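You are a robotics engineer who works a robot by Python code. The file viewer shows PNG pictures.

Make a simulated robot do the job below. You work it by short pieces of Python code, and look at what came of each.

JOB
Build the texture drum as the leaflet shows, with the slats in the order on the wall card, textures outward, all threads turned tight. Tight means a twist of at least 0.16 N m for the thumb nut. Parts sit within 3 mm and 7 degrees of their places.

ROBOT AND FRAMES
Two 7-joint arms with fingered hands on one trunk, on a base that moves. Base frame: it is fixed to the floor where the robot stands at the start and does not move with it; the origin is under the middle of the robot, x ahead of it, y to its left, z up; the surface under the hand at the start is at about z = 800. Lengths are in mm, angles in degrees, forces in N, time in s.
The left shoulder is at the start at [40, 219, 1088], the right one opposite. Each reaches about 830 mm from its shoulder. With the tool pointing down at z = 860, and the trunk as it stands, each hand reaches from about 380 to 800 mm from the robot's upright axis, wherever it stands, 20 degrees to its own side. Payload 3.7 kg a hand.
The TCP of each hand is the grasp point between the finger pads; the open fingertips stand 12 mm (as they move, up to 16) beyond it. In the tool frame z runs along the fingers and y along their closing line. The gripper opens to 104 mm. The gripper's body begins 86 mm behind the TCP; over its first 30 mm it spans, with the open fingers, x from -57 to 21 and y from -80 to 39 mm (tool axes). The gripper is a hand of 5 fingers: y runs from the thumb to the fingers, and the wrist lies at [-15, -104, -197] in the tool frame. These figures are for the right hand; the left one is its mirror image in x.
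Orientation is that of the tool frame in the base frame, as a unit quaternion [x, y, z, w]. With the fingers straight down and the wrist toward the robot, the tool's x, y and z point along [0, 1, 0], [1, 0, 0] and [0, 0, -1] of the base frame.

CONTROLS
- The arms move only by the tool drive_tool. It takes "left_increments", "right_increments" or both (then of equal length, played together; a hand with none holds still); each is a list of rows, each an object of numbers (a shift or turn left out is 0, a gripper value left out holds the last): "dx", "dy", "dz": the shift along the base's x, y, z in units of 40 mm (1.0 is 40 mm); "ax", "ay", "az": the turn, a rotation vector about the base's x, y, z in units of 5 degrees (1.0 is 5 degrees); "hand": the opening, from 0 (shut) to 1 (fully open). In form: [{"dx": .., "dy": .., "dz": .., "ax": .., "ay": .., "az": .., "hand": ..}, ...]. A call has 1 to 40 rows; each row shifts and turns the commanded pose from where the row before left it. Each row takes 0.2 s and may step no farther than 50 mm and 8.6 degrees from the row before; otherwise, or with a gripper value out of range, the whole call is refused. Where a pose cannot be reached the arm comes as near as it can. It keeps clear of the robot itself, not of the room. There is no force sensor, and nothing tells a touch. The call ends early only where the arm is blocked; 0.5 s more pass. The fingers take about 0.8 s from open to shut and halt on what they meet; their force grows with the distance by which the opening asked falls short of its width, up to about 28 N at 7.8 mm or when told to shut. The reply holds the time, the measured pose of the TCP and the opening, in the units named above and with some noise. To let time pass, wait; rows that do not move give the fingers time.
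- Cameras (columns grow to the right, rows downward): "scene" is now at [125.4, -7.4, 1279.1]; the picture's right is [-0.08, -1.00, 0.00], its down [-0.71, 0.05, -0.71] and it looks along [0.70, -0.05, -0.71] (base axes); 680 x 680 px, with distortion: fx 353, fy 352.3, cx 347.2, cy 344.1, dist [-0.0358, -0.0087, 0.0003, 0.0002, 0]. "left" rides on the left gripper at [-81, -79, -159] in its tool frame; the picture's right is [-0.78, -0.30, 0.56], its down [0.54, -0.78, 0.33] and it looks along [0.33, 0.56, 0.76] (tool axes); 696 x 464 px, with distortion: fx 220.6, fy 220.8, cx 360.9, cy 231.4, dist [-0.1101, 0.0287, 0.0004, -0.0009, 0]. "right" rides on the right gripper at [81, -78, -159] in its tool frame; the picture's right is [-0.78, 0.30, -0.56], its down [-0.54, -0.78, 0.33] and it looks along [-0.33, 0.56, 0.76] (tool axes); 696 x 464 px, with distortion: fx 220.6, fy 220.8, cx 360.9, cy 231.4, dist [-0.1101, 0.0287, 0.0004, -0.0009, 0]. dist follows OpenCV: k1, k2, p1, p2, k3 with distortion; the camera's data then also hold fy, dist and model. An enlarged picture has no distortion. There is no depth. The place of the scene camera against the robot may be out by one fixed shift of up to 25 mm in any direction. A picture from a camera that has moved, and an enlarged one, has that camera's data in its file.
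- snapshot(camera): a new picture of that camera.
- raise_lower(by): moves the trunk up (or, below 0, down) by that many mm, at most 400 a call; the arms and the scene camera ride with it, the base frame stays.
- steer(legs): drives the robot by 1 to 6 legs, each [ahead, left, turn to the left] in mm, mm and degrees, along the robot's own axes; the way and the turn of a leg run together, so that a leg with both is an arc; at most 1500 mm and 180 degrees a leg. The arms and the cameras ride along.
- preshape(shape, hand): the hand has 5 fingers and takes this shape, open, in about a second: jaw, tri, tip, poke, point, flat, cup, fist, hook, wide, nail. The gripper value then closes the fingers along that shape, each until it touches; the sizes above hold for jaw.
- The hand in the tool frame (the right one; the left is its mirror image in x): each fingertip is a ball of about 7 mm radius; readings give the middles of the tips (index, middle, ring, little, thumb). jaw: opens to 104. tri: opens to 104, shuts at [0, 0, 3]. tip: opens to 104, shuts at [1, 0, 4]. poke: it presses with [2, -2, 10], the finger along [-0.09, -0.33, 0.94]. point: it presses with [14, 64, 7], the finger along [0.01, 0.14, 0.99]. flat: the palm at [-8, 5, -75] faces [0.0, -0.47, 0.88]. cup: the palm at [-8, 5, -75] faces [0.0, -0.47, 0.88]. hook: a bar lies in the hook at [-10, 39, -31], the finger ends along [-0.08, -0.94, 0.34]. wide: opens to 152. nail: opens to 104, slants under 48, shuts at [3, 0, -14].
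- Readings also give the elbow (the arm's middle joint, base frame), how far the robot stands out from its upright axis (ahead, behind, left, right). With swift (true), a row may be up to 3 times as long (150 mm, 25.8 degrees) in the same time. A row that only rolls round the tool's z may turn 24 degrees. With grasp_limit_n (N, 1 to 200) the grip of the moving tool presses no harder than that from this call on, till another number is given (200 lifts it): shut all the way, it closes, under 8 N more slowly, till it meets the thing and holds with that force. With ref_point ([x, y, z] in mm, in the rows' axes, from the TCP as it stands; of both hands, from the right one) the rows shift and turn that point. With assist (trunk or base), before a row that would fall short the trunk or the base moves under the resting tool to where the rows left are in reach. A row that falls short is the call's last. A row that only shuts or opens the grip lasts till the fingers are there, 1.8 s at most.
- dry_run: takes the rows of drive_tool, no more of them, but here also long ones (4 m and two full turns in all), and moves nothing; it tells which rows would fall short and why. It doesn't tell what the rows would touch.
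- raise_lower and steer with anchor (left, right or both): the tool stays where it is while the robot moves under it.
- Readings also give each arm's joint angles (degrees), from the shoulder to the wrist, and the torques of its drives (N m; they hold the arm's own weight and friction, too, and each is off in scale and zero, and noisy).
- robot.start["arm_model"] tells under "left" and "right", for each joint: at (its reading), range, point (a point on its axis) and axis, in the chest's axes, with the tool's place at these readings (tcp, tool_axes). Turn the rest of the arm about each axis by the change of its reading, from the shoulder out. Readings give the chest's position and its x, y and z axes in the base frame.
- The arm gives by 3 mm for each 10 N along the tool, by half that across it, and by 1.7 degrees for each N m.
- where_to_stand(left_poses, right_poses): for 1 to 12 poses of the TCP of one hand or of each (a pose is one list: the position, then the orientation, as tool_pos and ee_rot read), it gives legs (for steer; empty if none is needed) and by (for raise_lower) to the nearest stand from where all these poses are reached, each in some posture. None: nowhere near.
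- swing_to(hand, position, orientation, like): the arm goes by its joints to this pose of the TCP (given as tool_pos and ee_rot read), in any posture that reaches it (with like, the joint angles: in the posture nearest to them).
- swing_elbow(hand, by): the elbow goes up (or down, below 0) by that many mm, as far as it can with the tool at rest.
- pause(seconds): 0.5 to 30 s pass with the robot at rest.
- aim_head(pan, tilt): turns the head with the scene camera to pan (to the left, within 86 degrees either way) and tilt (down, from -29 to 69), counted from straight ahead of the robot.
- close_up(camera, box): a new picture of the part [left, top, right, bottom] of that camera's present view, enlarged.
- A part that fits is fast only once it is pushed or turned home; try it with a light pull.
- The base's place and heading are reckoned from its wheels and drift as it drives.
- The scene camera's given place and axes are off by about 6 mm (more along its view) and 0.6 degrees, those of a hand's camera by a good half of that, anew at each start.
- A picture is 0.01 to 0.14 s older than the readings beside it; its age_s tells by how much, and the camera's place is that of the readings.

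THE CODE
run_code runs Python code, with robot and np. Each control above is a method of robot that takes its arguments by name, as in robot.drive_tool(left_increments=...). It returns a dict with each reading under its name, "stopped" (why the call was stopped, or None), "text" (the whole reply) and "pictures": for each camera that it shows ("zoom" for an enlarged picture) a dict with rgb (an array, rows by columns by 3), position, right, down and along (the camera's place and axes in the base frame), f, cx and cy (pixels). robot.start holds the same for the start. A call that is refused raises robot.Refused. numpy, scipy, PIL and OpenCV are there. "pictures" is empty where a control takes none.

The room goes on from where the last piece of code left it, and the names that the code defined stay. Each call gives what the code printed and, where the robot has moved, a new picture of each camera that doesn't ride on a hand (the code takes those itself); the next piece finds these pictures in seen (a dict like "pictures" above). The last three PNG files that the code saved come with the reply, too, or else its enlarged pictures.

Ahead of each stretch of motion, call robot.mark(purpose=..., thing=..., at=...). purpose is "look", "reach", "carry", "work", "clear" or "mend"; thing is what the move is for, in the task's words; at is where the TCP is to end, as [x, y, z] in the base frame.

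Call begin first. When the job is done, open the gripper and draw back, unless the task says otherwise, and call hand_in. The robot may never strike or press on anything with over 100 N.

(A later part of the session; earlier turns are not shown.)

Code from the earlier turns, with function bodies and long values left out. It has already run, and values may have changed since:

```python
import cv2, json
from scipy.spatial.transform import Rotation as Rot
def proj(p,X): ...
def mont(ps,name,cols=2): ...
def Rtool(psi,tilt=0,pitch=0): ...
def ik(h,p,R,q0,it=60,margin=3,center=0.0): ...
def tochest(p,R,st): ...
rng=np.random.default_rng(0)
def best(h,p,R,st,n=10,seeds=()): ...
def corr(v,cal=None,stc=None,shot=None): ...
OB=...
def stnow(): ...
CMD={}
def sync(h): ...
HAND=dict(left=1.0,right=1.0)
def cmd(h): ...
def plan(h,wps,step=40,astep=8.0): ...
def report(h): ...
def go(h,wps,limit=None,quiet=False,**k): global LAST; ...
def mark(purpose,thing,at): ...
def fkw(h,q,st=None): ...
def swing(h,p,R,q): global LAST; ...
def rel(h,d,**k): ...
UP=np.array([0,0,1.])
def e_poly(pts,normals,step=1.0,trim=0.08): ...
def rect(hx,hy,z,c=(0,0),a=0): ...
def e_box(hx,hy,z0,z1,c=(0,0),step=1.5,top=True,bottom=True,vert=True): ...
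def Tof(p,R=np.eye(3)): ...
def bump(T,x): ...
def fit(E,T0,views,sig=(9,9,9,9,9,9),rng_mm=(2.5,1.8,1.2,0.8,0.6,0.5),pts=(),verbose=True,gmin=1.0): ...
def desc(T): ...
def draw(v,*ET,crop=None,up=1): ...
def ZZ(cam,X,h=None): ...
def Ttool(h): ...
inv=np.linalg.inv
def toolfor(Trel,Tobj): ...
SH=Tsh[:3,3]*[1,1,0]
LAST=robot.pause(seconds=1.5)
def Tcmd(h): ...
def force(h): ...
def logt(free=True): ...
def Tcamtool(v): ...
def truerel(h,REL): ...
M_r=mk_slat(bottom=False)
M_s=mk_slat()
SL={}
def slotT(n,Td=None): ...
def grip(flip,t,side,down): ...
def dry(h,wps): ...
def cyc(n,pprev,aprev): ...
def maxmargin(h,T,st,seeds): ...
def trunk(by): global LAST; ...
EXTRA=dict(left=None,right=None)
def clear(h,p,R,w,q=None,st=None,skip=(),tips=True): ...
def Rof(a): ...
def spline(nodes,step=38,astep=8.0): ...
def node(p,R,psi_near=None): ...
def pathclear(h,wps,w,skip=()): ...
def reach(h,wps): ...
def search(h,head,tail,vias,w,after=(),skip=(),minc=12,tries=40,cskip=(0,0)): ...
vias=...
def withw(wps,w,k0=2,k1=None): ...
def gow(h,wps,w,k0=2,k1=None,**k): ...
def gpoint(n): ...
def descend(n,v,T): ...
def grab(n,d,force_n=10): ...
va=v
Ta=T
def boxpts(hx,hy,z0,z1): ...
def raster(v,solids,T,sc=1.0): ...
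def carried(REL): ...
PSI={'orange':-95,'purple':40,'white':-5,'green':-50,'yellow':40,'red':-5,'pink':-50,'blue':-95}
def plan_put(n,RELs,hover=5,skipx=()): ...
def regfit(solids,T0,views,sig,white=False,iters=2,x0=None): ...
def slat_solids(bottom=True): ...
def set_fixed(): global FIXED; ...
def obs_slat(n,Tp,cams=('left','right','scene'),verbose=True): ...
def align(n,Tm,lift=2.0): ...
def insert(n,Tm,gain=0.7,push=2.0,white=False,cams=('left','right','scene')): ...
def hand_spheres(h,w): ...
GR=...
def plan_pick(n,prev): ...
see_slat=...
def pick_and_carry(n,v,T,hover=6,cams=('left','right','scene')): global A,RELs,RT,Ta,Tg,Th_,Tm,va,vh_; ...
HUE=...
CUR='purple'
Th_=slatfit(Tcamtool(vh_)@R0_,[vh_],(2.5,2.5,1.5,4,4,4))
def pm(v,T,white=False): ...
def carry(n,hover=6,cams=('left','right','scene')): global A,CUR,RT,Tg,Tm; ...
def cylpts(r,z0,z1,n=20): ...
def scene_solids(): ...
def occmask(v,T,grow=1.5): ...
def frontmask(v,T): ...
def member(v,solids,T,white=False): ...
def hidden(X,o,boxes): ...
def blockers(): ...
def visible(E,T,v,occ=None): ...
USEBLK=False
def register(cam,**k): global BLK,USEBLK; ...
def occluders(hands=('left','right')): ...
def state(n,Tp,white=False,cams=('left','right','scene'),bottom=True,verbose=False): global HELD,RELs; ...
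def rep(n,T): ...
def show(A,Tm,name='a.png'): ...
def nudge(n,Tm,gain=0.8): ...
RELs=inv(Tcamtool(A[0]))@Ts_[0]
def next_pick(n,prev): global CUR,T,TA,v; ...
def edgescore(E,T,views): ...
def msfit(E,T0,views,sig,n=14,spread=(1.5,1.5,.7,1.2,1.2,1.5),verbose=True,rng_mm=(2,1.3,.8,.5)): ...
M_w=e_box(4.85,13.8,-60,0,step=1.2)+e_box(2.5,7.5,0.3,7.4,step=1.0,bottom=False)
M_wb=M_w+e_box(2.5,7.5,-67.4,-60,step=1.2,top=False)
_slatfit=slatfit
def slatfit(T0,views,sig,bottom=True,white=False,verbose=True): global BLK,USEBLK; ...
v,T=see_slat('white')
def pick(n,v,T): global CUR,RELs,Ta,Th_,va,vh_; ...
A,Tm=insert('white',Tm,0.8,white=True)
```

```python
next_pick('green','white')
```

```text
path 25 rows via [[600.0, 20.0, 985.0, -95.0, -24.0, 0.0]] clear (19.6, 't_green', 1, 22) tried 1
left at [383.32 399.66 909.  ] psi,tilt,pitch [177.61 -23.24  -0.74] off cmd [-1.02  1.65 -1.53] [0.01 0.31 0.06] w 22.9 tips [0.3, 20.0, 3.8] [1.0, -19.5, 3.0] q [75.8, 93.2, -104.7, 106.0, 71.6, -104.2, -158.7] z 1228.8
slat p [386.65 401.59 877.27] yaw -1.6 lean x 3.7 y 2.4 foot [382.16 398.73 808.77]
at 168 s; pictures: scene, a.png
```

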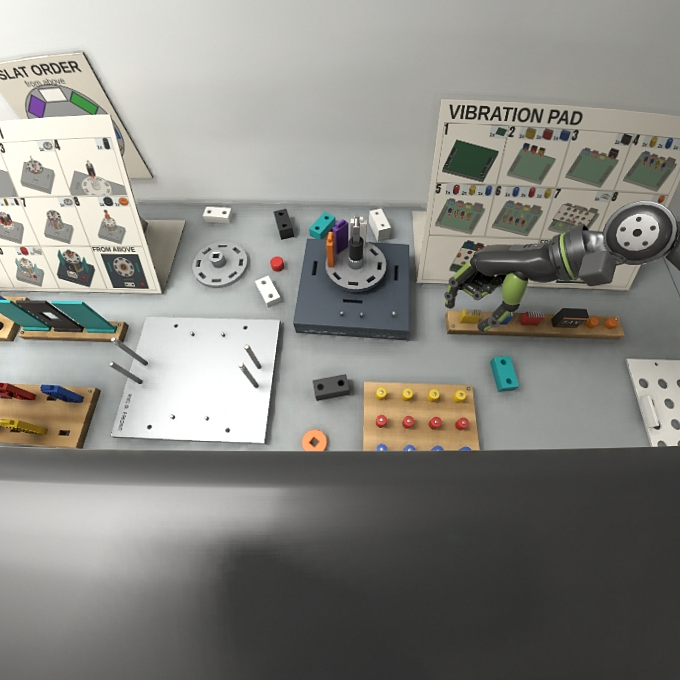

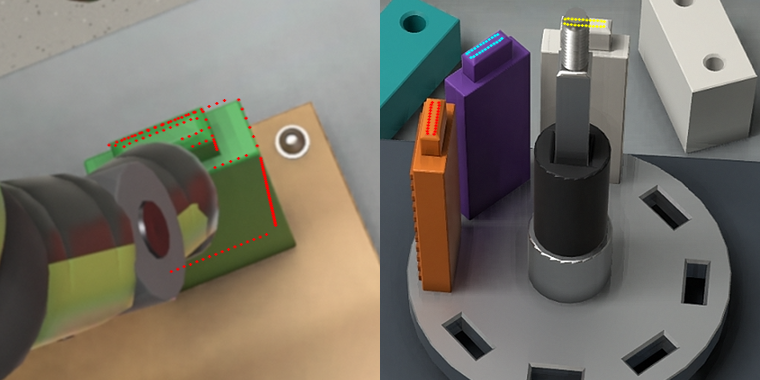

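```python
hsv=cv2.cvtColor(v['rgb'],cv2.COLOR_RGB2HSV); print([hsv[tuple(proj(corr(v),(SL['green']@np.r_[x,1])[:3]).astype(int)[::-1])]*[2,1,1] for x in ([5,10,-10],[5,10,-35],[5,10,-55],[0,10,0])])
HUE['green']=(118,34,.35)
v,T=see_slat('green')
if np.abs(T[:2,2]).max()<0.035:
    if pick('green',v,T): carry('green')
else: mont([draw(v,(M_r,T),crop=(T[:3,3]-[0,0,22],190),up=1.2)],'a.png',1)
```

```text
[array([ 92, 113,  88]), array([ 82, 120,  91]), array([ 78, 125,  90]), array([124, 104, 170])]
slat p [392.93 398.82 878.32] yaw -1.9 lean x 4.9 y -2.6 foot [387.05 401.98 809.94]
at 168 s; pictures: a.png
```

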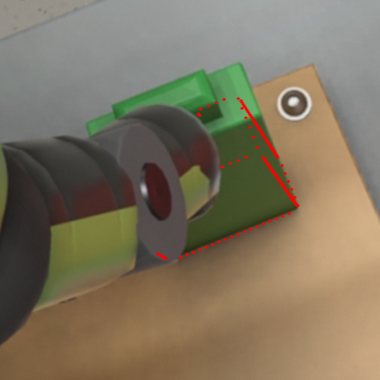

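```python
EDGE={'white','green'}
M_w=e_box(4.85,13.8,-60,0,step=1.2)+e_box(2.5,7.5,0.3,7.4,step=1.0,bottom=False,top=False)+e_poly(rect(1.25,6.25,8.7),[UP],1.0)
M_wb=M_w+e_box(2.5,7.5,-67.4,-60,step=1.2,top=False)
def slatfit(T0,views,sig,bottom=True,white=False,verbose=True):
    if CUR not in EDGE: return _slatfit(T0,views,sig,bottom,False,verbose)
    global USEBLK,BLK
    BLK=blockers(); USEBLK=True
    try: return msfit(M_wb if bottom else M_w,T0,views,sig,n=20,verbose=verbose)
    finally: USEBLK=False
v,T=see_slat('green')
if np.abs(T[:2,2]).max()<0.035 and np.linalg.norm(T[:3,3]-SL['green'][:3,3])<4:
    if pick('green',v,T): carry('green')
else: mont([draw(v,(M_r,T),crop=(T[:3,3]-[0,0,22],190),up=1.2)],'a.png',1)
```

```text
msfit p [386.3  401.8  877.54] yaw -3.4 lean x -1.0 y 0.2 81.0
d [  3.64  -2.42 -33.65]
msfit p [386.98 402.5  877.78] yaw -1.9 lean x 0.2 y 0.1 111.5
left to go [ 3.1   3.47 -1.19]
F [-0.17 -0.31  0.04]
left at [388.22 397.96 876.7 ] psi,tilt,pitch [177.77 -23.24  -0.71] off cmd [-2.87 -1.09 -1.48] [0.01 0.28 0.22] w 6.4 tips [-2.6, 9.2, 4.2] [-0.4, -10.7, 3.2] q [72.4, 89.1, -106.8, 102.2, 71.8, -98.9, -156.6] z 1228.8
F [-0.43 -0.7   0.08] w 6.5
msfit p [386.96 404.22 907.52] yaw -8.1 lean x -1.0 y -0.6 136.1
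[-4.37  0.56 -0.43] [-3.82  1.69  0.42]
no path 1 left hand would fall short: row 11, 12, 13, 14, 15, 16, 17, 18, 19, 20, 21, 22, 23, 24, 25, 26 (row 11: joint 1, 2 at its end (1 is at the shoulder); short by 22.0 mm and 4.0 degrees; another posture of the arm reaches the last pose; with assist the robot looks for a place from which the rows are in reach)
at 174 s; pictures: scene, a.png
```

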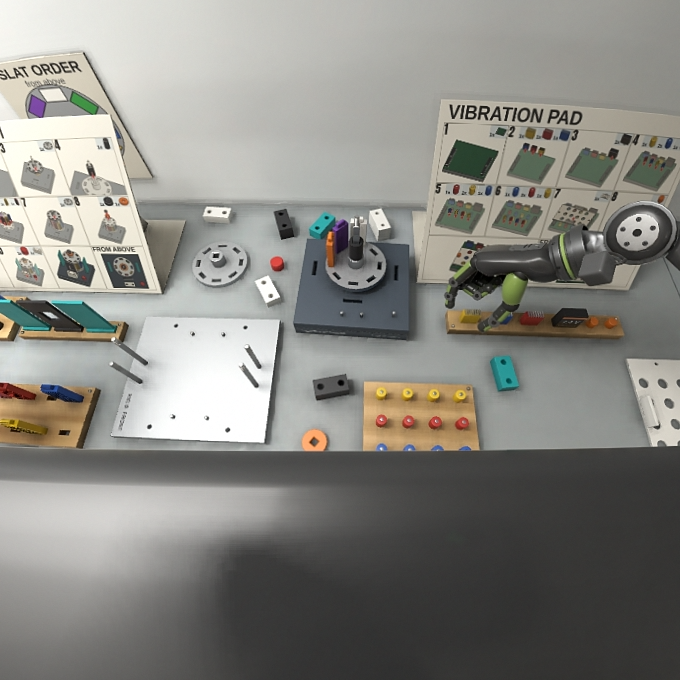

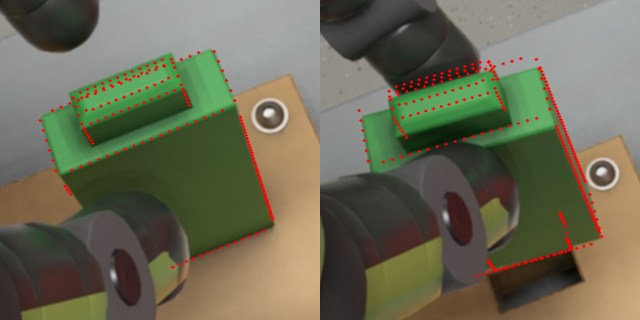

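```python
import inspect, types
names=[k for k,v in globals().items() if isinstance(v,types.FunctionType)]
print(len(names))
from PIL import Image
s=robot.snapshot(camera='scene')
Image.fromarray(s['pictures']['scene']['rgb']).save('a.png')
```

```text
175
save (p, name)
zoom (cam, box, name)
least_squares (fun, x0, jac='2-point', bounds=(-inf, inf), method='trf', ftol=1e-08, xtol=1e-08, gtol=1e-08, x_scale=None, loss='linear', f_scale=1.0, diff_step=None, tr_solver=None, tr_options=None, jac_sparsity=None, max_nfev=None, verbose=0, args=(), kwargs=None, callback=None, workers=None)
camR (p)
ray_cam (p, uv)
ray (p, uv)
onz (p, uv, z)
proj (p, X)
tri (obs)
Z (cam, c, h=None)
mont (ps, name, cols=2)
add (v, **k)
corr (v, cal=None, stc=None, shot=None)
BA (verbose=True)
_rot (a, t)
fk (h, q)
Rz (a)
Rtool (psi, tilt=0, pitch=0)
ik (h, p, R, q0, it=60, margin=3, center=0.0)
tochest (p, R, st)
marg (h, q)
sweep (h, p, st, tilt=0, step=15)
tag (p, cam)
snap (cam)
ZZ (cam, X, h=None)
totool (v, hand, rd, mirror=False)
onx (v, uv, x)
overlay (v, pts, rad=None, col=(255, 0, 0), im=None)
ortho (v, c, z, half, res=4)
best (h, p, R, st, n=10, seeds=())
slot (a)
pose (p, R)
patch (v, X, half, res)
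feat (im, s=1.2)
match (vref, uvref, X, vnew, half=8, search=7, res=6)
harvest (cam, names=None, thr=0.72, search=7, keep=True, maxd=1100)
skey (v)
s2w (p, stand=None, stc=None)
w2s (p)
height (v, uv, xy)
box (c, half, R=array([[1., 0., 0.],
       [0., 1., 0.],
       [0., 0., 1.]]))
boxz (x, y, hx, hy, z0, z1, yaw=0)
panel (bl, br, tl)
hand_spheres (h, w)
clear (h, p, R, w, q=None, st=None, skip=(), tips=True)
test (h, n, p, psi, t, w, st, skip=(), pitch=0)
newstand ()
rd (h)
stnow ()
sync (h)
cmd (h)
plan (h, wps, step=40, astep=8.0)
check (h, wps, skip=(), dry=True, wmin=0, **k)
ang (R)
report (h)
go (h, wps, limit=None, quiet=False, **k)
mark (purpose, thing, at)
fkw (h, q, st=None)
ikw (h, p, R, q0, st=None, center=0.2)
simswing (h, qa, qb, w=104, skip=())
pm (v, T, white=False)
swingscore (h, qa, qb, w=104, skip=(), n=13)
swing (h, p, R, q)
shape (h, s)
pinch (h)
off (h)
rel (h, d, **k)
map_coordinates (input, coordinates, output=None, order=3, mode='constant', cval=0.0, prefilter=True)
e_poly (pts, normals, step=1.0, trim=0.08)
e_seg (a, b, nn, step=1.0, trim=0.08)
e_circle (r, z, mode='top', n=64, c=(0, 0))
rect (hx, hy, z, c=(0, 0), a=0)
e_box (hx, hy, z0, z1, c=(0, 0), step=1.5, top=True, bottom=True, vert=True)
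Tof (p, R=array([[1., 0., 0.],
       [0., 1., 0.],
       [0., 0., 1.]]))
bump (T, x)
occluders (hands=('left', 'right'))
visible (E, T, v, occ=None)
fit (E, T0, views, sig=(9, 9, 9, 9, 9, 9), rng_mm=(2.5, 1.8, 1.2, 0.8, 0.6, 0.5), pts=(), verbose=True, gmin=1.0)
desc (T)
draw (v, *ET, crop=None, up=1)
_ZZ (cam, X, h=None, s=None)
Ttool (h)
toolfor (Trel, Tobj)
updateOB (dx, dy, dz)
cr (v, X, hh=115, up=2)
ortho_T (v, T, c, half, res)
gam (im, g=0.55)
D (x, y, z)
e_slot (hx, hy, z, c, a=0, ch=1.5, step=1.5)
M_fixed (z0=0)
xf (E, T)
tiles (cam, pts, h, s=None, margin=25)
register (cam, **k)
reg (v)
look (X, cams=('right', 'left', 'scene'), h=None, verbose=True, **k)
inhand (h, M, Tg, **k)
slip (v1, v2, c, r)
avgT (a, b)
Tcmd (h)
jac (h)
tare (h)
force (h)
about (h, X, R2)
_drive (**given)
logt (free=True)
slotc (k)
mk_disc (r=43, hx=4.35, hy=9.35, hz=22, R=54.2, hh=6.85)
Tcamtool (v)
pinch_cam (v)
held (h, M, REL, hh=None, sig=(3, 3, 3, 4, 4, 4), rng_mm=(4, 3, 2, 1.5, 1, 0.6, 0.5, 0.4), verbose=True)
truerel (h, REL)
correct (h, Tis, Twant)
go2 (wl, wr, limit=None)
intool (v)
e_cyl (r, z0, z1, v, T, step=1.5)
fitcyl (M, r, z0, z1, T, views, **k)
mk_slat (w=13.85, t=4.9, H=60, tw=7.5, tt=2.5, th=8.7, ch=1.3, bottom=True)
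setslat (n, T)
slotT (n, Td=None)
grip (flip, t, side, down)
tt (h, n, T, w, st, skip=(), seeds=())
psi_of (T, flip=False)
seg_wps (pa, aa, pb, ab, n)
dry (h, wps)
cyc (n, pprev, aprev)
maxmargin (h, T, st, seeds)
trunk (by)
_hs (h, w)
Rof (a)
spline (nodes, step=38, astep=8.0)
node (p, R, psi_near=None)
pathclear (h, wps, w, skip=())
reach (h, wps)
search (h, head, tail, vias, w, after=(), skip=(), minc=12, tries=40, cskip=(0, 0))
withw (wps, w, k0=2, k1=None)
gow (h, wps, w, k0=2, k1=None, **k)
see_slat (n, T0=None, sig=(3, 3, 1, 1.2, 1.2, 2), hh=66)
gpoint (n)
descend (n, v, T)
grab (n, d, force_n=10)
minimize (fun, x0, args=(), method=None, jac=None, hess=None, hessp=None, bounds=None, constraints=(), tol=None, callback=None, options=None)
boxpts (hx, hy, z0, z1)
slat_solids (bottom=True)
raster (v, solids, T, sc=1.0)
occmask (v, T, grow=1.5)
member (v, solids, T, white=False)
regfit (solids, T0, views, sig, white=False, iters=2, x0=None)
slatfit (T0, views, sig, bottom=True, white=False, verbose=True)
gaussian_filter (input, sigma, order=0, output=None, mode='reflect', cval=0.0, truncate=4.0, *, radius=None, axes=None)
carried (REL)
plan_put (n, RELs, hover=5, skipx=())
set_fixed ()
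obs_slat (n, Tp, cams=('left', 'right', 'scene'), verbose=True)
align (n, Tm, lift=2.0)
state (n, Tp, white=False, cams=('left', 'right', 'scene'), bottom=True, verbose=False)
show (A, Tm, name='a.png')
insert (n, Tm, gain=0.7, push=2.0, white=False, cams=('left', 'right', 'scene'))
plan_pick (n, prev)
pick_and_carry (n, v, T, hover=6, cams=('left', 'right', 'scene'))
cylpts (r, z0, z1, n=20)
scene_solids ()
frontmask (v, T)
_member (v, solids, T, white=False)
hidden (X, o, boxes)
blockers ()
_visible (E, T, v, occ=None)
_register (cam, E=None, pts=None, h=None, verbose=True, rng_mm=(3, 2.2, 1.5, 1, 0.7, 0.5, 0.4))
rep (n, T)
nudge (n, Tm, gain=0.8)
next_pick (n, prev)
edgescore (E, T, views)
msfit (E, T0, views, sig, n=14, spread=(1.5, 1.5, 0.7, 1.2, 1.2, 1.5), verbose=True, rng_mm=(2, 1.3, 0.8, 0.5))
_slatfit (T0, views, sig, bottom=True, white=False, verbose=True)
pick (n, v, T)
at 174 s; pictures: a.png
```

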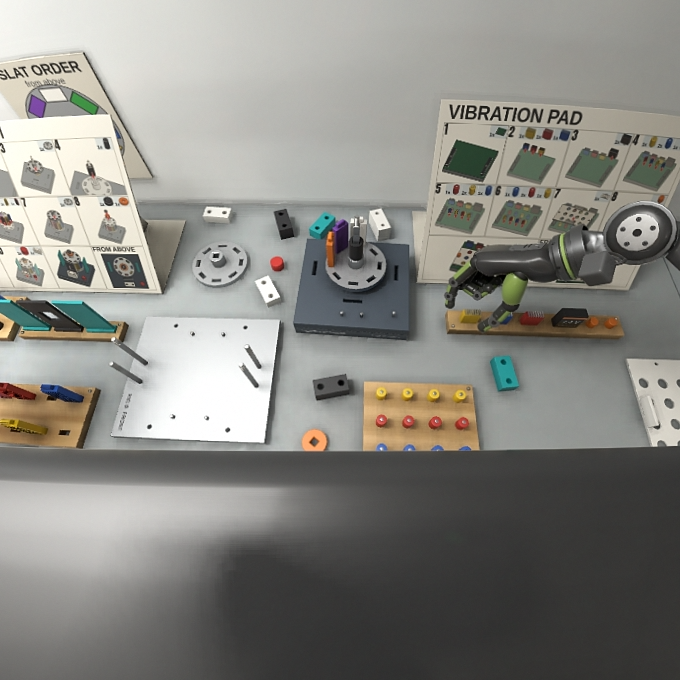

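```python
print(GR); print(PSI)
Image.new('RGB',(8,8)).save('a.png')
```

```text
{'orange': (0, 24, 3, 5.5), 'purple': (1, 24, 2.5, 5.5), 'white': (1, 25, 2.5, 6), 'green': (1, 24, 2.5, 6), 'yellow': (0, 24, 2.5, 6), 'red': (0, 24, 3, 5.5), 'pink': (0, 22, 2.5, 5.5), 'blue': (1, 24, 2.5, 6)}
{'orange': -95, 'purple': 40, 'white': -5, 'green': -50, 'yellow': 40, 'red': -5, 'pink': -50, 'blue': -95}
at 174 s; pictures: a.png
```

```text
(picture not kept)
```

```python
Image.new('RGB',(8,8)).save('a.png')
```

```text
at 174 s; pictures: a.png
```

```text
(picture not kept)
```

```python
np.set_printoptions(precision=1,suppress=True,linewidth=160)
for k,b in OB.items(): print(k,b[0],b[1],round(np.degrees(np.arctan2(b[2][1,0],b[2][0,0]))))
for k in SL: print(k,SL[k][:3,3],round(np.degrees(np.arctan2(SL[k][1,0],SL[k][0,0])),1))
print(cmd('left'),LAST['left_joint angles'],stnow())
print(RELs)
print(robot.start['arm_model']['left'])
Image.new('RGB',(8,8)).save('a.png')
```

```text
table [594.3  -3.3 781.7] [ 290.  1200.    20.5] -2
wall [ 987.3   -3.3 1001.2] [ 100. 1500. 1000.] -2
vib [ 740.3 -534.   935.7] [218.2 149.    3. ] -92
leaf [732.4 386.4 935.7] [215.1 148.8   3. ] 88
base [ 656.3 -199.7  820.7] [ 95.  100.   18.5] -4
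shaft [ 680.6 -200.8  897.2] [ 5.   5.  57.5] -4
plugrack [ 589.3 -493.3  809.7] [ 22.  125.    7.5] -2
plugs [ 587.3 -493.3  827.2] [  7. 102.  25.] -2
motorrack [ 399.3 -303.3  809.7] [68.  90.   7.5] -2
motors [ 399.3 -301.3  820.2] [54. 73. 18.] -2
teal2 [ 487.3 -454.3  812.2] [29. 15. 10.] 5
teal1 [ 818.3 -133.3  812.2] [29. 15. 10.] -33
blk2 [ 462.3 -159.3  815.2] [15. 29. 13.] 11
blk1 [821.3 -51.3 815.2] [29. 15. 13.] 17
w2 [655.3 -34.3 810.2] [29. 15.  8.] 29
w3 [ 814.7 -252.7  817.7] [28.  13.  15.5] 17
rig [485.3  65.7 808.2] [110. 125.   6.] -2
postsR [481.  -35.  855.5] [22.   5.  54.5] -2
postsL [487.  164.  855.5] [22.   5.  54.5] -2
guards [575.3 326.7 851.7] [ 5.  85.  49.5] -2
tray [422.3 541.7 819.2] [70. 75. 17.] 0
disc [ 680.6 -200.8  849.7] [50. 50. 10.] -4
s_orange [ 684.5 -158.   889.9] [ 5.6 14.  30. ] -95
t_orange [ 684.5 -158.   924.2] [2.5 7.5 4.3] -95
s_purple [ 713.6 -173.4  889.9] [ 5.6 14.  30. ] -140
t_purple [ 713.6 -173.4  924.2] [2.5 7.5 4.3] -140
s_white [ 723.2 -204.9  889.9] [ 5.6 14.  30. ] 175
t_white [ 723.2 -204.9  924.2] [2.5 7.5 4.3] 175
s_green [384.8 401.7 848. ] [ 5.6 14.  30. ] -2
t_green [385.1 402.1 882.4] [2.5 7.5 4.3] -2
s_pink [440.  398.9 849.3] [ 5.6 14.  30. ] -3
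t_pink [439.6 398.7 883.6] [2.5 7.5 4.3] -3
s_blue [437.2 268.9 847.7] [ 5.6 14.  30. ] -3
t_blue [437.4 269.  882.1] [2.5 7.5 4.3] -3
s_yellow [383.3 316.  846.5] [ 5.6 14.  30. ] -3
t_yellow [383.2 315.7 880.8] [2.5 7.5 4.3] -3
s_red [439.9 356.8 847.8] [ 5.6 14.  30. ] -1
t_red [439.6 356.6 882.2] [2.5 7.5 4.3] -1
spacerA [ 680.6 -200.8  879.7] [11.5  4.8 40. ] -4
spacer45 [ 680.6 -200.8  879.7] [11.5  4.8 40. ] 41
spacer90 [ 680.6 -200.8  879.7] [11.5  4.8 40. ] 86
spacer135 [ 680.6 -200.8  879.7] [11.5  4.8 40. ] 131
thread [ 680.6 -200.8  907.2] [ 3.8  3.8 67.5] -4
orange [385.  360.2 875.9] -2.5
purple [439.2 313.8 876.3] -1.7
white [381.6 271.5 876.9] -2.2
green [385.  402.1 878. ] -2.4
pink [439.6 398.7 879.3] -3.1
blue [437.4 269.  877.7] -3.2
yellow [383.2 315.8 876.5] -2.6
red [439.6 356.6 877.8] -1.4
(array([391.1, 399.1, 908.2]), array([[-0. , -1. ,  0. ],
       [-0.9,  0. ,  0.4],
       [-0.4,  0. , -0.9]])) [74.5, 92.0, -103.4, 105.0, 72.0, -104.0, -158.4] (np.float64(192.57698102660038), np.float64(-188.72539527265263), np.float64(0.025262615959727255), 1228.8)
[[ 0.1 -0.9 -0.4 -3.8]
 [-1.  -0.1  0.   1.7]
 [-0.1  0.4 -0.9  0.4]
 [ 0.   0.   0.   1. ]]
{'at': [101.43, 49.66, -53.31, 109.52, 79.43, -110.58, 52.68], 'range': [[-66.0, 170.0], [-23.0, 147.0], [-147.0, 147.0], [2.0, 144.0], [-164.0, 164.0], [-115.0, 115.0], [-172.0, 172.0]], 'point': [[37.8, 150.2, 0.7], [37.8, 218.7, 0.7], [98.1, 291.3, 13.1], [248.5, 450.1, 56.1], [286.2, 391.3, 121.7], [333.9, 243.1, 245.8], [367.1, 243.1, 202.0]], 'axis': [[0.0, -1.0, -0.0004], [-0.2002, -0.0004, 0.9798], [-0.6342, -0.7622, -0.1299], [0.6067, -0.3865, -0.6947], [-0.2398, 0.7442, -0.6234], [-0.6337, -0.6065, -0.4802], [-0.6043, 0.0005, 0.7968]], 'slides': [False, False, False, False, False, False, False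], 'tcp': [438.9, 228.0, 48.9], 'tool_axes': [[0.0002, 1.0, -0.0005], [1.0, -0.0002, 0.0031], [0.0031, -0.0005, -1.0]]}
at 174 s; pictures: a.png
```

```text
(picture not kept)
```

```python
n='green'; hover=6
Tg=Tof([0,0,8.7+hover])@slotT(n); RT=truerel('left',RELs); pB,RB=toolfor(RT,Tg)
nB=node(pB,RB,PSI[n]); n0=node(*cmd('left'),-180); EXTRA['left']=carried(RT)
print(n0,nB)
out=(Tg[:3,:3]@[-1,0,0])[:2]
head=[n0,n0+[0,0,55,0,0,0]]; tail=[nB+np.r_[out*12,85,0,0,0],nB+np.r_[out*3,40,0,0,0],nB]
W=spline(head+[np.array([480,160,1000,-118,-24,0])]+tail)
q=np.array(LAST['left_joint angles']); st=stnow()
for i,wp in enumerate(W):
    pc,Rc=tochest(wp['p'],wp['R'],st); q,e,el=ik('left',pc,Rc,q,15,margin=0)
    print(i,wp['p'],q.round(),round(e,1),clear('left',wp['p'],wp['R'],12,q,st,('s_green','t_green'),True)[:3])
print(reach('left',W))
EXTRA['left']=None
Image.new('RGB',(8,8)).save('a.png')
```

```text
[ 391.1  399.1  908.2 -182.6  -23.2   -0.5] [ 709.9 -230.9  933.2  -45.1  -22.5   -1.7]
0 [392.2 396.1 944.4] [  78.   94. -100.  108.   73. -111. -159.] 0.0 [(33.8, 's_pink', 56), (36.6, 't_pink', 56), (41.1, 's_red', 53)]
1 [402.6 368.1 961.3] [  52.   91.  -71.  107.   82. -115. -150.] 0.3 [(30.2, 't_red', 53), (30.7, 's_pink', 56), (30.8, 't_pink', 56)]
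2 [413.3 339.2 970.1] [ -31.  103.    5.  106.   98. -105. -140.] 0.0 [(27.2, 't_red', 56), (31.0, 's_red', 53), (32.1, 't_yellow', 53)]
3 [424.1 310.3 976.3] [ -39.  107.   13.  105.  107. -103. -132.] 0.0 [(35.8, 't_red', 56), (36.4, 't_blue', 53), (38.1, 's_red', 56)]
4 [434.8 281.4 981.3] [ -44.  111.   17.  103.  115. -100. -124.] 0.0 [(27.2, 't_blue', 53), (35.9, 's_blue', 53), (52.2, 't_yellow', 56)]
5 [446.4 251.7 985.6] [ -47.  114.   20.  102.  123.  -97. -117.] 0.0 [(31.8, 't_blue', 56), (40.5, 's_blue', 56), (74.1, 's_yellow', 56)]
6 [459.9 220.2 989.6] [ -50.  117.   23.  100.  130.  -94. -111.] 0.0 [(45.0, 'postsL', 53), (47.3, 't_blue', 56), (50.7, 's_blue', 56)]
7 [475.1 187.3 993.2] [ -53.  120.   26.   99.  137.  -90. -104.] 0.0 [(20.7, 'postsL', 53), (76.6, 's_blue', 56), (77.1, 't_blue', 56)]
8 [491.3 154.1 996.4] [-55. 123.  28.  98. 143. -85. -98.] 0.0 [(19.1, 'postsL', 56), (109.3, 's_blue', 56), (111.7, 't_blue', 56)]
9 [508.1 121.2 999.3] [-56. 126.  30.  97. 148. -81. -92.] 0.0 [(35.5, 'postsL', 56), (117.4, 'rig', 53), (129.4, 'table', 53)]
10 [ 525.5   88.5 1001.7] [-58. 129.  32.  97. 152. -76. -86.] 0.0 [(65.2, 'postsL', 56), (117.8, 'postsR', 53), (119.8, 'rig', 53)]
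11 [ 543.4   56.1 1003.9] [-59. 132.  34.  96. 156. -71. -81.] 0.0 [(93.2, 'postsR', 56), (99.7, 'postsL', 56), (122.0, 'rig', 53)]
12 [ 561.5   23.8 1005.9] [-61. 134.  36.  96. 160. -65. -76.] 0.0 [(73.9, 'postsR', 56), (124.0, 'rig', 53), (124.0, 'leaf', 64)]
13 [ 580.    -8.3 1007.6] [-62. 138.  37.  95. 163. -60. -71.] 0.0 [(70.8, 'postsR', 56), (125.7, 'rig', 53), (127.2, 'leaf', 62)]
14 [ 598.9  -40.2 1009.1] [-63. 140.  40.  94. 164. -54. -65.] 0.0 [(85.2, 'postsR', 56), (114.5, 'base', 56), (124.9, 'w2', 53)]
15 [ 617.8  -72.1 1010.5] [-65. 143.  43.  93. 164. -49. -58.] 0.0 [(91.1, 's_orange', 53), (95.1, 't_orange', 53), (105.8, 'base', 56)]
16 [ 636.7 -104.  1011.4] [-66. 146.  45.  92. 164. -43. -52.] 2.8 [(57.4, 's_orange', 53), (59.8, 't_orange', 53), (83.2, 'thread', 28)]
17 [ 655.6 -135.9 1011.8] [-66. 147.  47.  95. 161. -35. -43.] 16.4 [(27.7, 't_orange', 53), (29.9, 's_orange', 53), (53.0, 's_purple', 53)]
18 [ 674.5 -167.9 1011.4] [-66. 147.  49.  97. 154. -28. -31.] 35.8 [(16.1, 't_orange', 53), (17.6, 'shaft', 56), (19.3, 'thread', 56)]
19 [ 693.3 -199.8 1009.6] [-66. 147.  51. 100. 143. -22. -16.] 58.2 [(-6.3, 'shaft', 56), (-5.1, 'thread', 56), (22.3, 'spacer90', 56)]
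20 [ 711.7 -231.2 1003.3] [-66. 147.  52. 103. 127. -16.   5.] 84.7 [(15.6, 't_white', 53), (18.3, 's_white', 53), (28.5, 'thread', 1)]
21 [ 712.  -233.4  970.2] [-66. 147.  48. 105. 124. -12.   8.] 100.0 [(6.0, 's_white', 53), (11.4, 'thread', 9), (14.2, 't_white', 52)]
22 [ 709.9 -230.9  933.2] [-66. 147.  44. 106. 126.  -8.   4.] 116.3 [(3.7, 'thread', 11), (3.8, 's_white', 53), (3.9, 'shaft', 10)]
(False, 'left hand would fall short: row 18, 19, 20, 21, 22, 23 (row 18: joint 1, 2, 5 at its end (1 is at the shoulder); short by 28.0 mm and 4.0 degrees; another posture of the arm reaches the last pose; with assist the robot looks for a place from which the rows are in reach)')
at 174 s; pictures: scene, a.png
```

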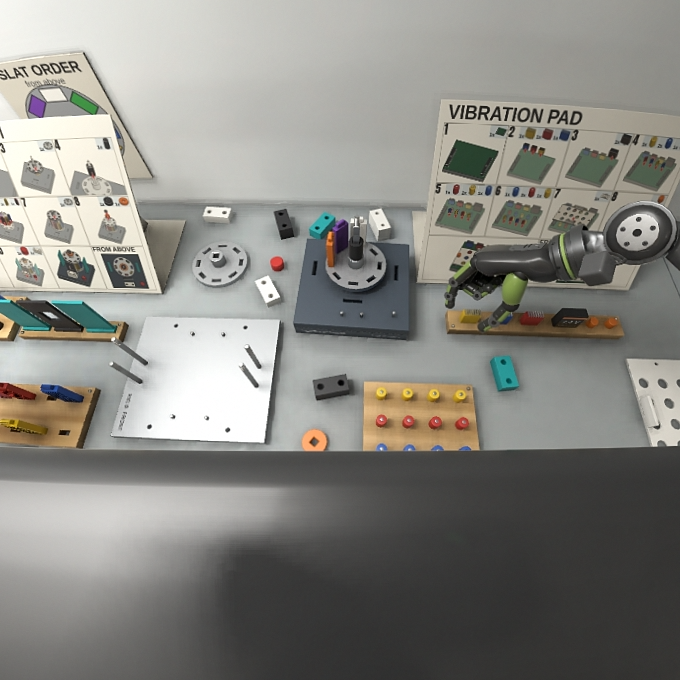

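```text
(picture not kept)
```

```python
def plan_put(n,RELs,hover=5,skipx=(),tries=60,minc=8):
    Tg=Tof([0,0,8.7+hover])@slotT(n); RT=truerel('left',RELs); pB,RB=toolfor(RT,Tg)
    flip=GR[n][0]
    nB=node(pB,RB,PSI[n]); n0=node(*cmd('left'),-180 if flip else 0); EXTRA['left']=carried(RT)
    out=(Tg[:3,:3]@[-1,0,0])[:2]
    head=[n0,n0+[0,0,55,0,0,0]]; tail=[nB+np.r_[out*12,85,0,0,0],nB+np.r_[out*3,40,0,0,0],nB]
    mid=(n0[3]+nB[3])/2; tl=(n0[4]+nB[4])/2
    vias=[[np.array([x,y,z,ps,tl,0])] for x in (480,540,600) for y in (20,90,160,220) for z in (990,1020) for ps in (mid,mid-25,mid-50,mid+25)]
    if pB[1]<SH[1]-10:
        vias=[[np.array([x,y,z,ps,tl,0]),np.array([x2,y2,z2,nB[3]+dp,nB[4],0])] for x in (480,540) for y in (90,160,220) for z in (1000,) for ps in (mid,mid-25,mid+25,mid+45)
              for (x2,y2,z2) in ((630,-235,1020),(650,-170,1062)) for dp in (0,-15)]
    W=search('left',head,tail,vias,12,after=[dict(p=pB-[0,0,hover+12])],skip=('s_'+n,'t_'+n)+tuple(skipx),cskip=(1,2),minc=minc,tries=tries); EXTRA['left']=None
    return W,RT,Tg
print(SH)
W,RT,Tg=plan_put('green',RELs,6)
print(best('left',pB,RB,stnow()))
Image.new('RGB',(8,8)).save('a.png')
```

```text
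[ 680.6 -200.8    0. ]
path 27 rows via [[540.0, 90.0, 1000.0, -69.0, -23.0, 0.0], [630.0, -235.0, 1020.0, -60.0, -23.0, 0.0]] clear (13.6, 'postsL', 53, 9) tried 34
[(np.float64(44.33927008316469), array([ 61.6,  21.3, -68.6,  79.8,  78.2, -53.2,  10.5]), array([ 307.4,  316.9, -136. ])), (np.float64(44.05269943370331), array([ 60.8,  21.1, -67.4,  79.8,  77.4, -54. ,  10.3]), array([ 306.1,  315.5, -139.4])), (np.float64(6.288854049712171), array([ 104.5,    9.9, -140.7,   79.8,    6.1,   14.5,  134.1]), array([346.1, 261. ,  65.4])), (np.float64(5.6369166113921665), array([ 104.8,    9.6, -141.4,   79.8,    8.6,   14.6,  132.1]), array([346. , 259.2,  67. ])), (np.float64(3.8072242322508885), array([  67.6,   23. ,  -78.4,   79.8,  -95.6,   47. , -168.2]), array([ 316.6,  324.7, -109. ])), (np.float64(3.0), array([  37.2,   -6. ,  -15.8,   79.9, -141.3,   87.1,  169. ]), array([ 244. ,  180.6, -238.1])), (np.float64(3.0), array([  63.2,   21.9,  -71.3,   79.9, -100.2,   51.5, -169. ]), array([ 310. ,  319.5, -128.8]))]
at 174 s; pictures: scene, a.png
```

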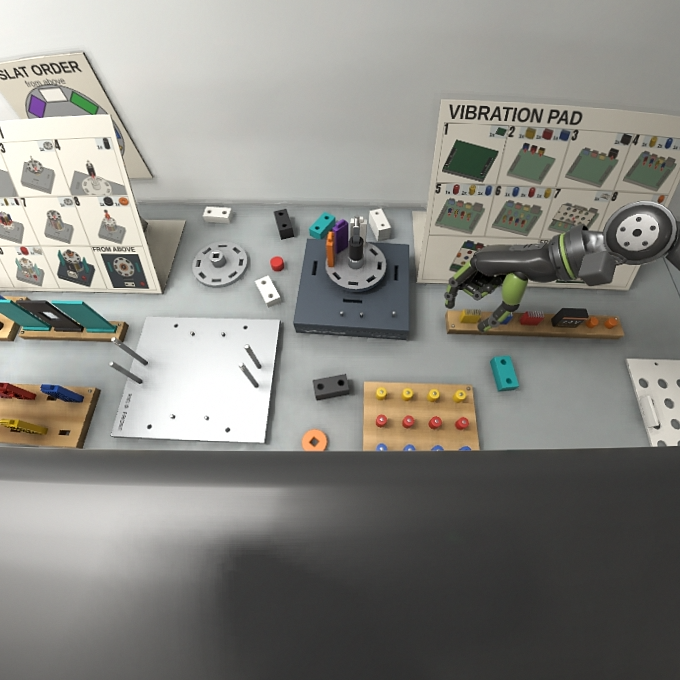

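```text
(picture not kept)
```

```python
CUR='green'; n='green'
mark('carry','green slat',W[-1]['p'])
ok=go('left',W)
if ok:
    logt(); A,Tm=state(n,Tcmd('left')@RT,False,('left','right','scene'),verbose=True); e=inv(slotT(n))@Tcamtool(A[0])@RELs; print('own camera foot',(e@[0,0,-68.7,1])[:3]+[0,0,68.7])
    show(A,Tm,'b.png')
```

```text
left at [ 606.1 -154.1 1014.7] psi,tilt,pitch [-61.8 -22.7  -0.3] off cmd [-103.8   76.8   81.5] [  1.    0.9 -17.4] w 5.6 tips [-1.1, 10.2, 3.8] [-1.8, -11.5, 2.9] q [-66.2, 146.3, 50.2, 103.7, 148.1, -29.3, -27.1] z 1229.4
reg left 5 shift at target [ 0.1 -0.2 -1.8] rot [-0.2  0.3  0.1]
reg right 5 shift at target [-0.9 -0.3 -1.3] rot [-0.1  0.   0.5]
reg scene 5 shift at target [-0.6 -0.5 -1.1] rot [0.  0.2 0. ]
green own top [127.6  29.6  95.1] foot [125.1  30.   95.1] rot [  0.1   2.1 -15. ]
green top [127.1  29.8  93.1] foot [126.5  29.4  93.1] rot [ -0.3   0.4 -13.8]
own camera foot [127.2  30.   93.8]
at 181 s; pictures: scene, b.png
```

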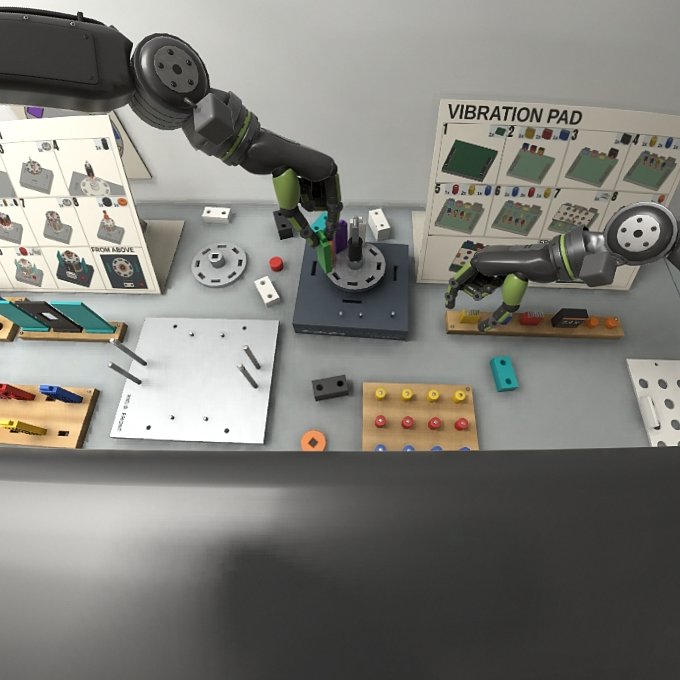

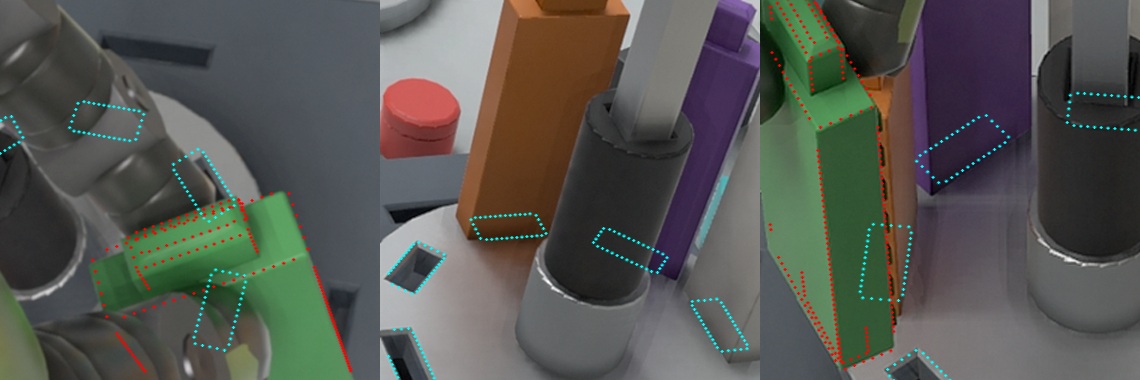

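```python
print(LAST['text'][:1500])
q0=np.array(LAST['left_joint angles']); st=stnow()
for dy in (0,-60,-100,-140,-180,-220):
  for dz in (0,-60):
    s2=(st[0],st[1]+dy,st[2],st[3]+dz); o=[]
    for dzp in (85,0,-15):
        pc,Rc=tochest(pB+[0,0,dzp],RB,s2); q,e,el=ik('left',pc,Rc,q0,80,margin=0,center=0.1); o.append((q.round().astype(int).tolist(),round(e,1)))
    print(dy,dz,o)
Image.new('RGB',(8,8)).save('a.png')
```

```text
t: 181.4
left_tool_pos: [608.1, -158.7, 1014.7]
left_ee_rot: [0.951, 0.238, -0.19, 0.05]
left_width: 5.6
left_shape: tip
left_fingertips: [[-1.1, 10.2, 3.8], [7.9, -3.0, -59.2], [24.8, -5.2, -65.4], [36.8, -5.5, -69.9], [-1.8, -11.5, 2.9]]
left_joint angles: [-66.2, 146.3, 50.2, 103.7, 148.1, -29.3, -27.1]
left_joint torques: [13.16, 0.98, 6.5, -2.29, 0.47, 0.87, 0.04]
left_elbow: [488.0, 188.6, 1324.0]
left hand out of reach, approached as far as the arm can: row 21 (row 21: joint 1, 2 at its end (1 is at the shoulder); short by 7.0 mm and 0.0 degrees)
right_tool_pos: [547.1, -375.5, 911.6]
right_ee_rot: [0.352, 0.91, 0.08, -0.203]
right_width: 43.7
right_shape: tip
right_fingertips: [[0.6, 29.1, 4.0], [-9.3, -4.0, -47.2], [-25.2, -6.8, -55.8], [-36.0, -8.0, -62.2], [-0.6, -29.2, 3.6]]
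right_joint angles: [75.4, 71.1, -101.6, 115.2, 110.4, -35.1, -15.4]
right_joint torques: [9.58, 2.11, 4.98, 3.13, 0.44, 0.45, 0.09]
right_elbow: [348.0, -705.6, 1191.2]
left joints allow a turn about the tool's z of: [0.0, 0.0]
trunk travel left (down, up): [-466.0, 5.0]
robot x, y, heading: [194.6, -193.1, -0.0]
stands out: [507.0, 292.0, 458.0, 583.0]
chest position: [195.8, -193.3, 1229.4]
chest axes: [[1.0, -0.0001, -0.0024], [0.0001, 1.0, 0.0009], [0.0024, -0.0009, 1.0]]
head pan, tilt: [0.0, 65.0]
        def call(**given):

0 0 [([-66, 147, 54, 102, 123, -18, 10], np.float64(76.8)), ([-66, 147, 44, 106, 126, -8, 4], np.float64(116.6)), ([-66, 147, 42, 107, 127, -6, 3], np.float64(125.0))]
0 -60 [([-66, 147, 62, 99, 123, -27, 13], np.float64(58.0)), ([-66, 147, 51, 104, 124, -15, 9], np.float64(87.0)), ([-66, 147, 49, 104, 124, -13, 8], np.float64(93.8))]
-60 0 [([-66, 147, 50, 97, 141, -21, -9], np.float64(36.9)), ([-66, 147, 39, 102, 159, -10, -30], np.float64(79.2)), ([-66, 147, 38, 103, 164, -9, -36], np.float64(88.1))]
-60 -60 [([-66, 147, 59, 93, 135, -32, -2], np.float64(17.6)), ([-66, 147, 47, 99, 144, -17, -14], np.float64(47.7)), ([-66, 147, 45, 100, 147, -15, -17], np.float64(54.9))]
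-100 0 [([-66, 147, 47, 92, 152, -25, -23], np.float64(13.7)), ([-66, 147, 37, 99, 164, -13, -37], np.float64(58.0)), ([-66, 147, 36, 100, 164, -11, -37], np.float64(67.6))]
-100 -60 [([-66, 145, 57, 89, 141, -36, -10], np.float64(0.0)), ([-66, 147, 43, 94, 158, -21, -28], np.float64(24.8)), ([-66, 147, 41, 96, 161, -19, -32], np.float64(32.2))]
-140 0 [([-66, 145, 44, 89, 160, -30, -32], np.float64(0.0)), ([-66, 147, 35, 96, 164, -17, -38], np.float64(44.2)), ([-66, 147, 34, 97, 164, -15, -38], np.float64(54.0))]
-140 -60 [([-66, 140, 57, 89, 142, -39, -15], np.float64(0.0)), ([-66, 147, 40, 90, 164, -26, -36], np.float64(8.3)), ([-66, 147, 39, 92, 164, -23, -37], np.float64(16.6))]
-180 0 [([-66, 140, 44, 88, 159, -34, -35], np.float64(0.0)), ([-66, 144, 34, 94, 164, -21, -41], np.float64(41.0)), ([-66, 145, 33, 95, 164, -19, -41], np.float64(50.2))]
-180 -60 [([-66, 135, 57, 88, 143, -43, -20], np.float64(0.0)), ([-66, 142, 40, 89, 164, -30, -40], np.float64(6.8)), ([-66, 142, 38, 90, 164, -28, -41], np.float64(14.9))]
-220 0 [([-66, 136, 44, 86, 159, -38, -39], np.float64(0.0)), ([-66, 139, 34, 92, 164, -25, -45], np.float64(39.5)), ([-66, 139, 33, 93, 164, -23, -46], np.float64(48.7))]
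-220 -60 [([-65, 132, 55, 86, 146, -47, -26], np.float64(0.0)), ([-66, 137, 39, 87, 164, -35, -44], np.float64(5.8)), ([-66, 138, 38, 88, 164, -32, -45], np.float64(13.8))]
at 181 s; pictures: a.png
```

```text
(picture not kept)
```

```python
sync('left'); EXTRA['left']=carried(RT); st=stnow(); res=[]
def simsw(h,qa,qb,w,skip=()):
    worst=(999,); pa=fkw(h,qa)[0]; pb=fkw(h,qb)[0]; dev=0; tr=[]; L=np.linalg.norm(pb-pa); u=(pb-pa)/L
    for t in np.linspace(0,1,25):
        q=qa+(qb-qa)*t; p,R=fkw(h,q); s=np.clip((p-pa)@u,0,L); dev=max(dev,np.linalg.norm(p-pa-u*s)); tr.append(p)
        c=clear(h,p,R,w,q,st,skip)[0]
        if c[0]<worst[0]: worst=c+(round(t,2),)
    tr=np.array(tr); return dev,worst,np.linalg.norm(np.diff(tr,axis=0),axis=1).sum(),tr
for p in [(470,200,1060),(500,140,1060),(520,100,1060),(540,50,1060),(470,140,1060),(470,80,1060),(560,0,1060)]:
  for psi in (-60,-85):
    R=Rtool(psi,-23)
    for seed in ([60,60,-70,100,90,-70,-30],[30,60,-40,100,100,-70,-30],[0,60,-10,100,110,-70,-30],[90,60,-100,100,70,-70,-30]):
        pc,Rc=tochest(np.array(p,float),R,st); q,e,el=ik('left',pc,Rc,np.array(seed,float),80,margin=8,center=0.0)
        if e>1 or q[1]>80: continue
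        dev,worst,L,tr=simsw('left',q0,q,12,('s_green','t_green'))
        res.append((L+np.linalg.norm(np.array(p)-[630,-235,1020]),p,psi,q,dev,worst,tr))
res.sort(key=lambda r:r[0])
for r in res: print(round(r[0]),r[1],r[2],r[3].round(),round(r[4]),r[5],r[6].min(0).round(),r[6].max(0).round())
EXTRA['left']=None
Image.new('RGB',(8,8)).save('a.png')
```

```text
682 (470, 80, 1060) -60 [-12.  79.  20. 124. 121. -78. -22.] 69 (62.4, 's_orange', 53, np.float64(0.0)) [ 470. -153. 1017.] [ 611.   87. 1076.]
750 (540, 50, 1060) -60 [ 33.  63. -17. 114. 109. -88. -13.] 101 (62.4, 's_orange', 53, np.float64(0.0)) [ 539. -153. 1017.] [ 633.  144. 1095.]
751 (560, 0, 1060) -60 [ 41.  54. -25. 113. 102. -88.  -5.] 149 (62.4, 's_orange', 53, np.float64(0.0)) [ 555. -153. 1017.] [ 636.  148. 1091.]
752 (560, 0, 1060) -60 [ 47.  60. -35. 113. 107. -82.  -7.] 152 (62.4, 's_orange', 53, np.float64(0.0)) [ 559. -153. 1017.] [ 639.  149. 1092.]
756 (540, 50, 1060) -60 [ 41.  70. -30. 114. 114. -80. -16.] 106 (62.4, 's_orange', 53, np.float64(0.0)) [ 540. -153. 1017.] [ 636.  148. 1095.]
762 (520, 100, 1060) -60 [ 21.  73.  -8. 112. 117. -86. -23.] 86 (62.4, 's_orange', 53, np.float64(0.0)) [ 520. -153. 1017.] [ 630.  144. 1096.]
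779 (470, 140, 1060) -60 [-22.  75.  34. 116. 122. -89. -29.] 70 (62.4, 's_orange', 53, np.float64(0.0)) [ 470. -153. 1017.] [ 613.  140. 1085.]
779 (560, 0, 1060) -60 [ 65.  67. -59. 113. 115. -70. -12.] 167 (62.4, 's_orange', 53, np.float64(0.0)) [ 560. -153. 1017.] [ 645.  162. 1096.]
780 (470, 80, 1060) -85 [  28.   66.  -14.  116.  120. -101.  -31.] 105 (62.4, 's_orange', 53, np.float64(0.0)) [ 470. -153. 1017.] [ 621.  133. 1092.]
791 (470, 80, 1060) -85 [ 38.  74. -29. 116. 125. -93. -37.] 113 (62.4, 's_orange', 53, np.float64(0.0)) [ 470. -153. 1017.] [ 623.  139. 1091.]
801 (540, 50, 1060) -60 [ 63.  77. -58. 114. 121. -72. -21.] 128 (62.4, 's_orange', 53, np.float64(0.0)) [ 540. -153. 1017.] [ 642.  168. 1101.]
817 (560, 0, 1060) -85 [ 55.  49. -39. 102. 112. -98. -26.] 177 (62.4, 's_orange', 53, np.float64(0.0)) [ 554. -153. 1017.] [ 644.  175. 1096.]
819 (560, 0, 1060) -85 [  50.   44.  -31.  102.  108. -104.  -24.] 176 (62.4, 's_orange', 53, np.float64(0.0)) [ 549. -153. 1017.] [ 642.  174. 1096.]
820 (540, 50, 1060) -85 [  45.   52.  -25.  103.  112. -106.  -29.] 125 (62.4, 's_orange', 53, np.float64(0.0)) [ 531. -153. 1017.] [ 638.  172. 1100.]
820 (540, 50, 1060) -85 [  51.   58.  -36.  103.  116. -100.  -32.] 128 (62.4, 's_orange', 53, np.float64(0.0)) [ 535. -153. 1017.] [ 640.  173. 1099.]
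822 (560, 0, 1060) -60 [ 88.  70. -86. 113. 122. -62. -16.] 188 (62.4, 's_orange', 53, np.float64(0.0)) [ 560. -153. 1017.] [ 651.  182. 1102.]
828 (560, 0, 1060) -85 [ 69.  56. -62. 102. 121. -87. -32.] 185 (62.4, 's_orange', 53, np.float64(0.0)) [ 560. -153. 1017.] [ 649.  182. 1097.]
837 (520, 100, 1060) -85 [  39.   61.  -21.  103.  116. -107.  -36.] 97 (62.4, 's_orange', 53, np.float64(0.0)) [ 515. -153. 1017.] [ 635.  176. 1104.]
839 (470, 140, 1060) -85 [  20.   73.   -7.  109.  123. -104.  -43.] 97 (62.4, 's_orange', 53, np.float64(0.0)) [ 470. -153. 1017.] [ 623.  162. 1097.]
842 (520, 100, 1060) -85 [  46.   66.  -33.  103.  121. -101.  -39.] 100 (62.4, 's_orange', 53, np.float64(0.0)) [ 517. -153. 1017.] [ 637.  179. 1102.]
842 (540, 50, 1060) -85 [ 68.  65. -61. 103. 124. -89. -38.] 141 (62.4, 's_orange', 53, np.float64(0.0)) [ 540. -153. 1017.] [ 645.  184. 1101.]
853 (560, 0, 1060) -85 [ 89.  59. -88. 102. 131. -78. -39.] 198 (62.4, 's_orange', 53, np.float64(0.0)) [ 560. -153. 1017.] [ 654.  194. 1100.]
858 (540, 50, 1060) -60 [ 89.  78. -88. 114. 126. -66. -24.] 153 (62.4, 's_orange', 53, np.float64(0.0)) [ 540. -153. 1017.] [ 647.  193. 1108.]
862 (500, 140, 1060) -85 [  33.   68.  -17.  103.  120. -107.  -43.] 100 (62.4, 's_orange', 53, np.float64(0.0)) [ 499. -153. 1017.] [ 632.  183. 1105.]
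871 (500, 140, 1060) -85 [  41.   74.  -30.  103.  124. -101.  -46.] 103 (62.4, 's_orange', 53, np.float64(0.0)) [ 499. -153. 1017.] [ 635.  188. 1103.]
875 (520, 100, 1060) -85 [ 66.  73. -60. 103. 127. -92. -45.] 110 (62.4, 's_orange', 53, np.float64(0.0)) [ 519. -153. 1017.] [ 642.  195. 1105.]
879 (540, 50, 1060) -85 [ 90.  67. -89. 103. 132. -82. -44.] 159 (62.4, 's_orange', 53, np.float64(0.0)) [ 540. -153. 1017.] [ 650.  201. 1103.]
897 (470, 200, 1060) -60 [-24.  73.  39. 105. 121. -98. -38.] 84 (62.4, 's_orange', 53, np.float64(0.0)) [ 470. -153. 1017.] [ 621.  200. 1094.]
914 (500, 140, 1060) -85 [ 64.  80. -60. 103. 130. -95. -51.] 114 (62.4, 's_orange', 53, np.float64(0.0)) [ 500. -153. 1017.] [ 640.  207. 1108.]
922 (520, 100, 1060) -85 [ 91.  75. -91. 103. 133. -86. -50.] 129 (62.4, 's_orange', 53, np.float64(0.0)) [ 520. -153. 1017.] [ 647.  215. 1109.]
927 (470, 200, 1060) -85 [  14.   79.   -3.  100.  125. -107.  -55.] 99 (62.4, 's_orange', 53, np.float64(0.0)) [ 470. -153. 1017.] [ 629.  206. 1100.]
at 181 s; pictures: a.png
```

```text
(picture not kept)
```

```python
def go(h,wps,limit=None,quiet=False,**k):
    global LAST
    rows,poses=plan(h,wps,**k)
    for i in range(0,len(rows),40):
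        kw={h+'_increments':rows[i:i+40]}
        if limit is not None: kw['grasp_limit_n']=limit
        LAST=robot.drive_tool(**kw); j=min(i+40,len(rows))-1
        CMD[h]=[poses[j][0],poses[j][1]]; HAND[h]=poses[j][2]
        if LAST['stopped'] or 'out of reach' in LAST['text']:
            print('STOPPED',LAST['stopped']); print([l for l in LAST['text'].split('\n') if 'reach' in l or 'block' in l]); sync(h); report(h); return False
    if not quiet: report(h)
    return True
mark('mend','green slat',[560,0,1060])
swing('left',np.array([560.,0,1060]),Rtool(-60,-23),[41,54,-25,113,102,-88,-5])
n0=node(*cmd('left'),-60); EXTRA['left']=carried(RT)
tl=[nB+np.r_[out*13,85,0,0,0],nB+np.r_[out*4,40,0,0,0],nB+np.r_[out*1,0,0,0,0]]
vias=[[np.array([x,y,z,nB[3]-5,nB[4],0])] for x,y,z in ((630,-235,1025),(640,-245,1030),(650,-200,1065),(670,-210,1075))]
W=search('left',[n0],tl,vias,12,after=[dict(p=pB-[0,0,18])],skip=('s_green','t_green'),cskip=(0,2),minc=8); EXTRA['left']=None
if W and LAST['left_joint angles'][1]<70:
    mark('carry','green slat',W[-1]['p'])
    if go('left',W):
        logt(); A,Tm=state(n,Tcmd('left')@RT,False,('left','right','scene'),verbose=True); e=inv(slotT(n))@Tcamtool(A[0])@RELs; print('own camera foot',(e@[0,0,-68.7,1])[:3]+[0,0,68.7])
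        show(A,Tm,'b.png')
```

```text
Traceback (most recent call last):
  File "code113", line 14, in <module>
    swing('left',np.array([560.,0,1060]),Rtool(-60,-23),[41,54,-25,113,102,-88,-5])
    ~~~~~^^^^^^^^^^^^^^^^^^^^^^^^^^^^^^^^^^^^^^^^^^^^^^^^^^^^^^^^^^^^^^^^^^^^^^^^^^
  File "code32", line 5, in swing
    LAST=robot.swing_to(hand=h,position=[float(x) for x in ps],orientation=[float(x) for x in Rot.from_matrix(Rs).as_quat()],like=[float(x) for x in q])
Refused: it found no way there; nothing moved
at 181 s; pictures: scene
```

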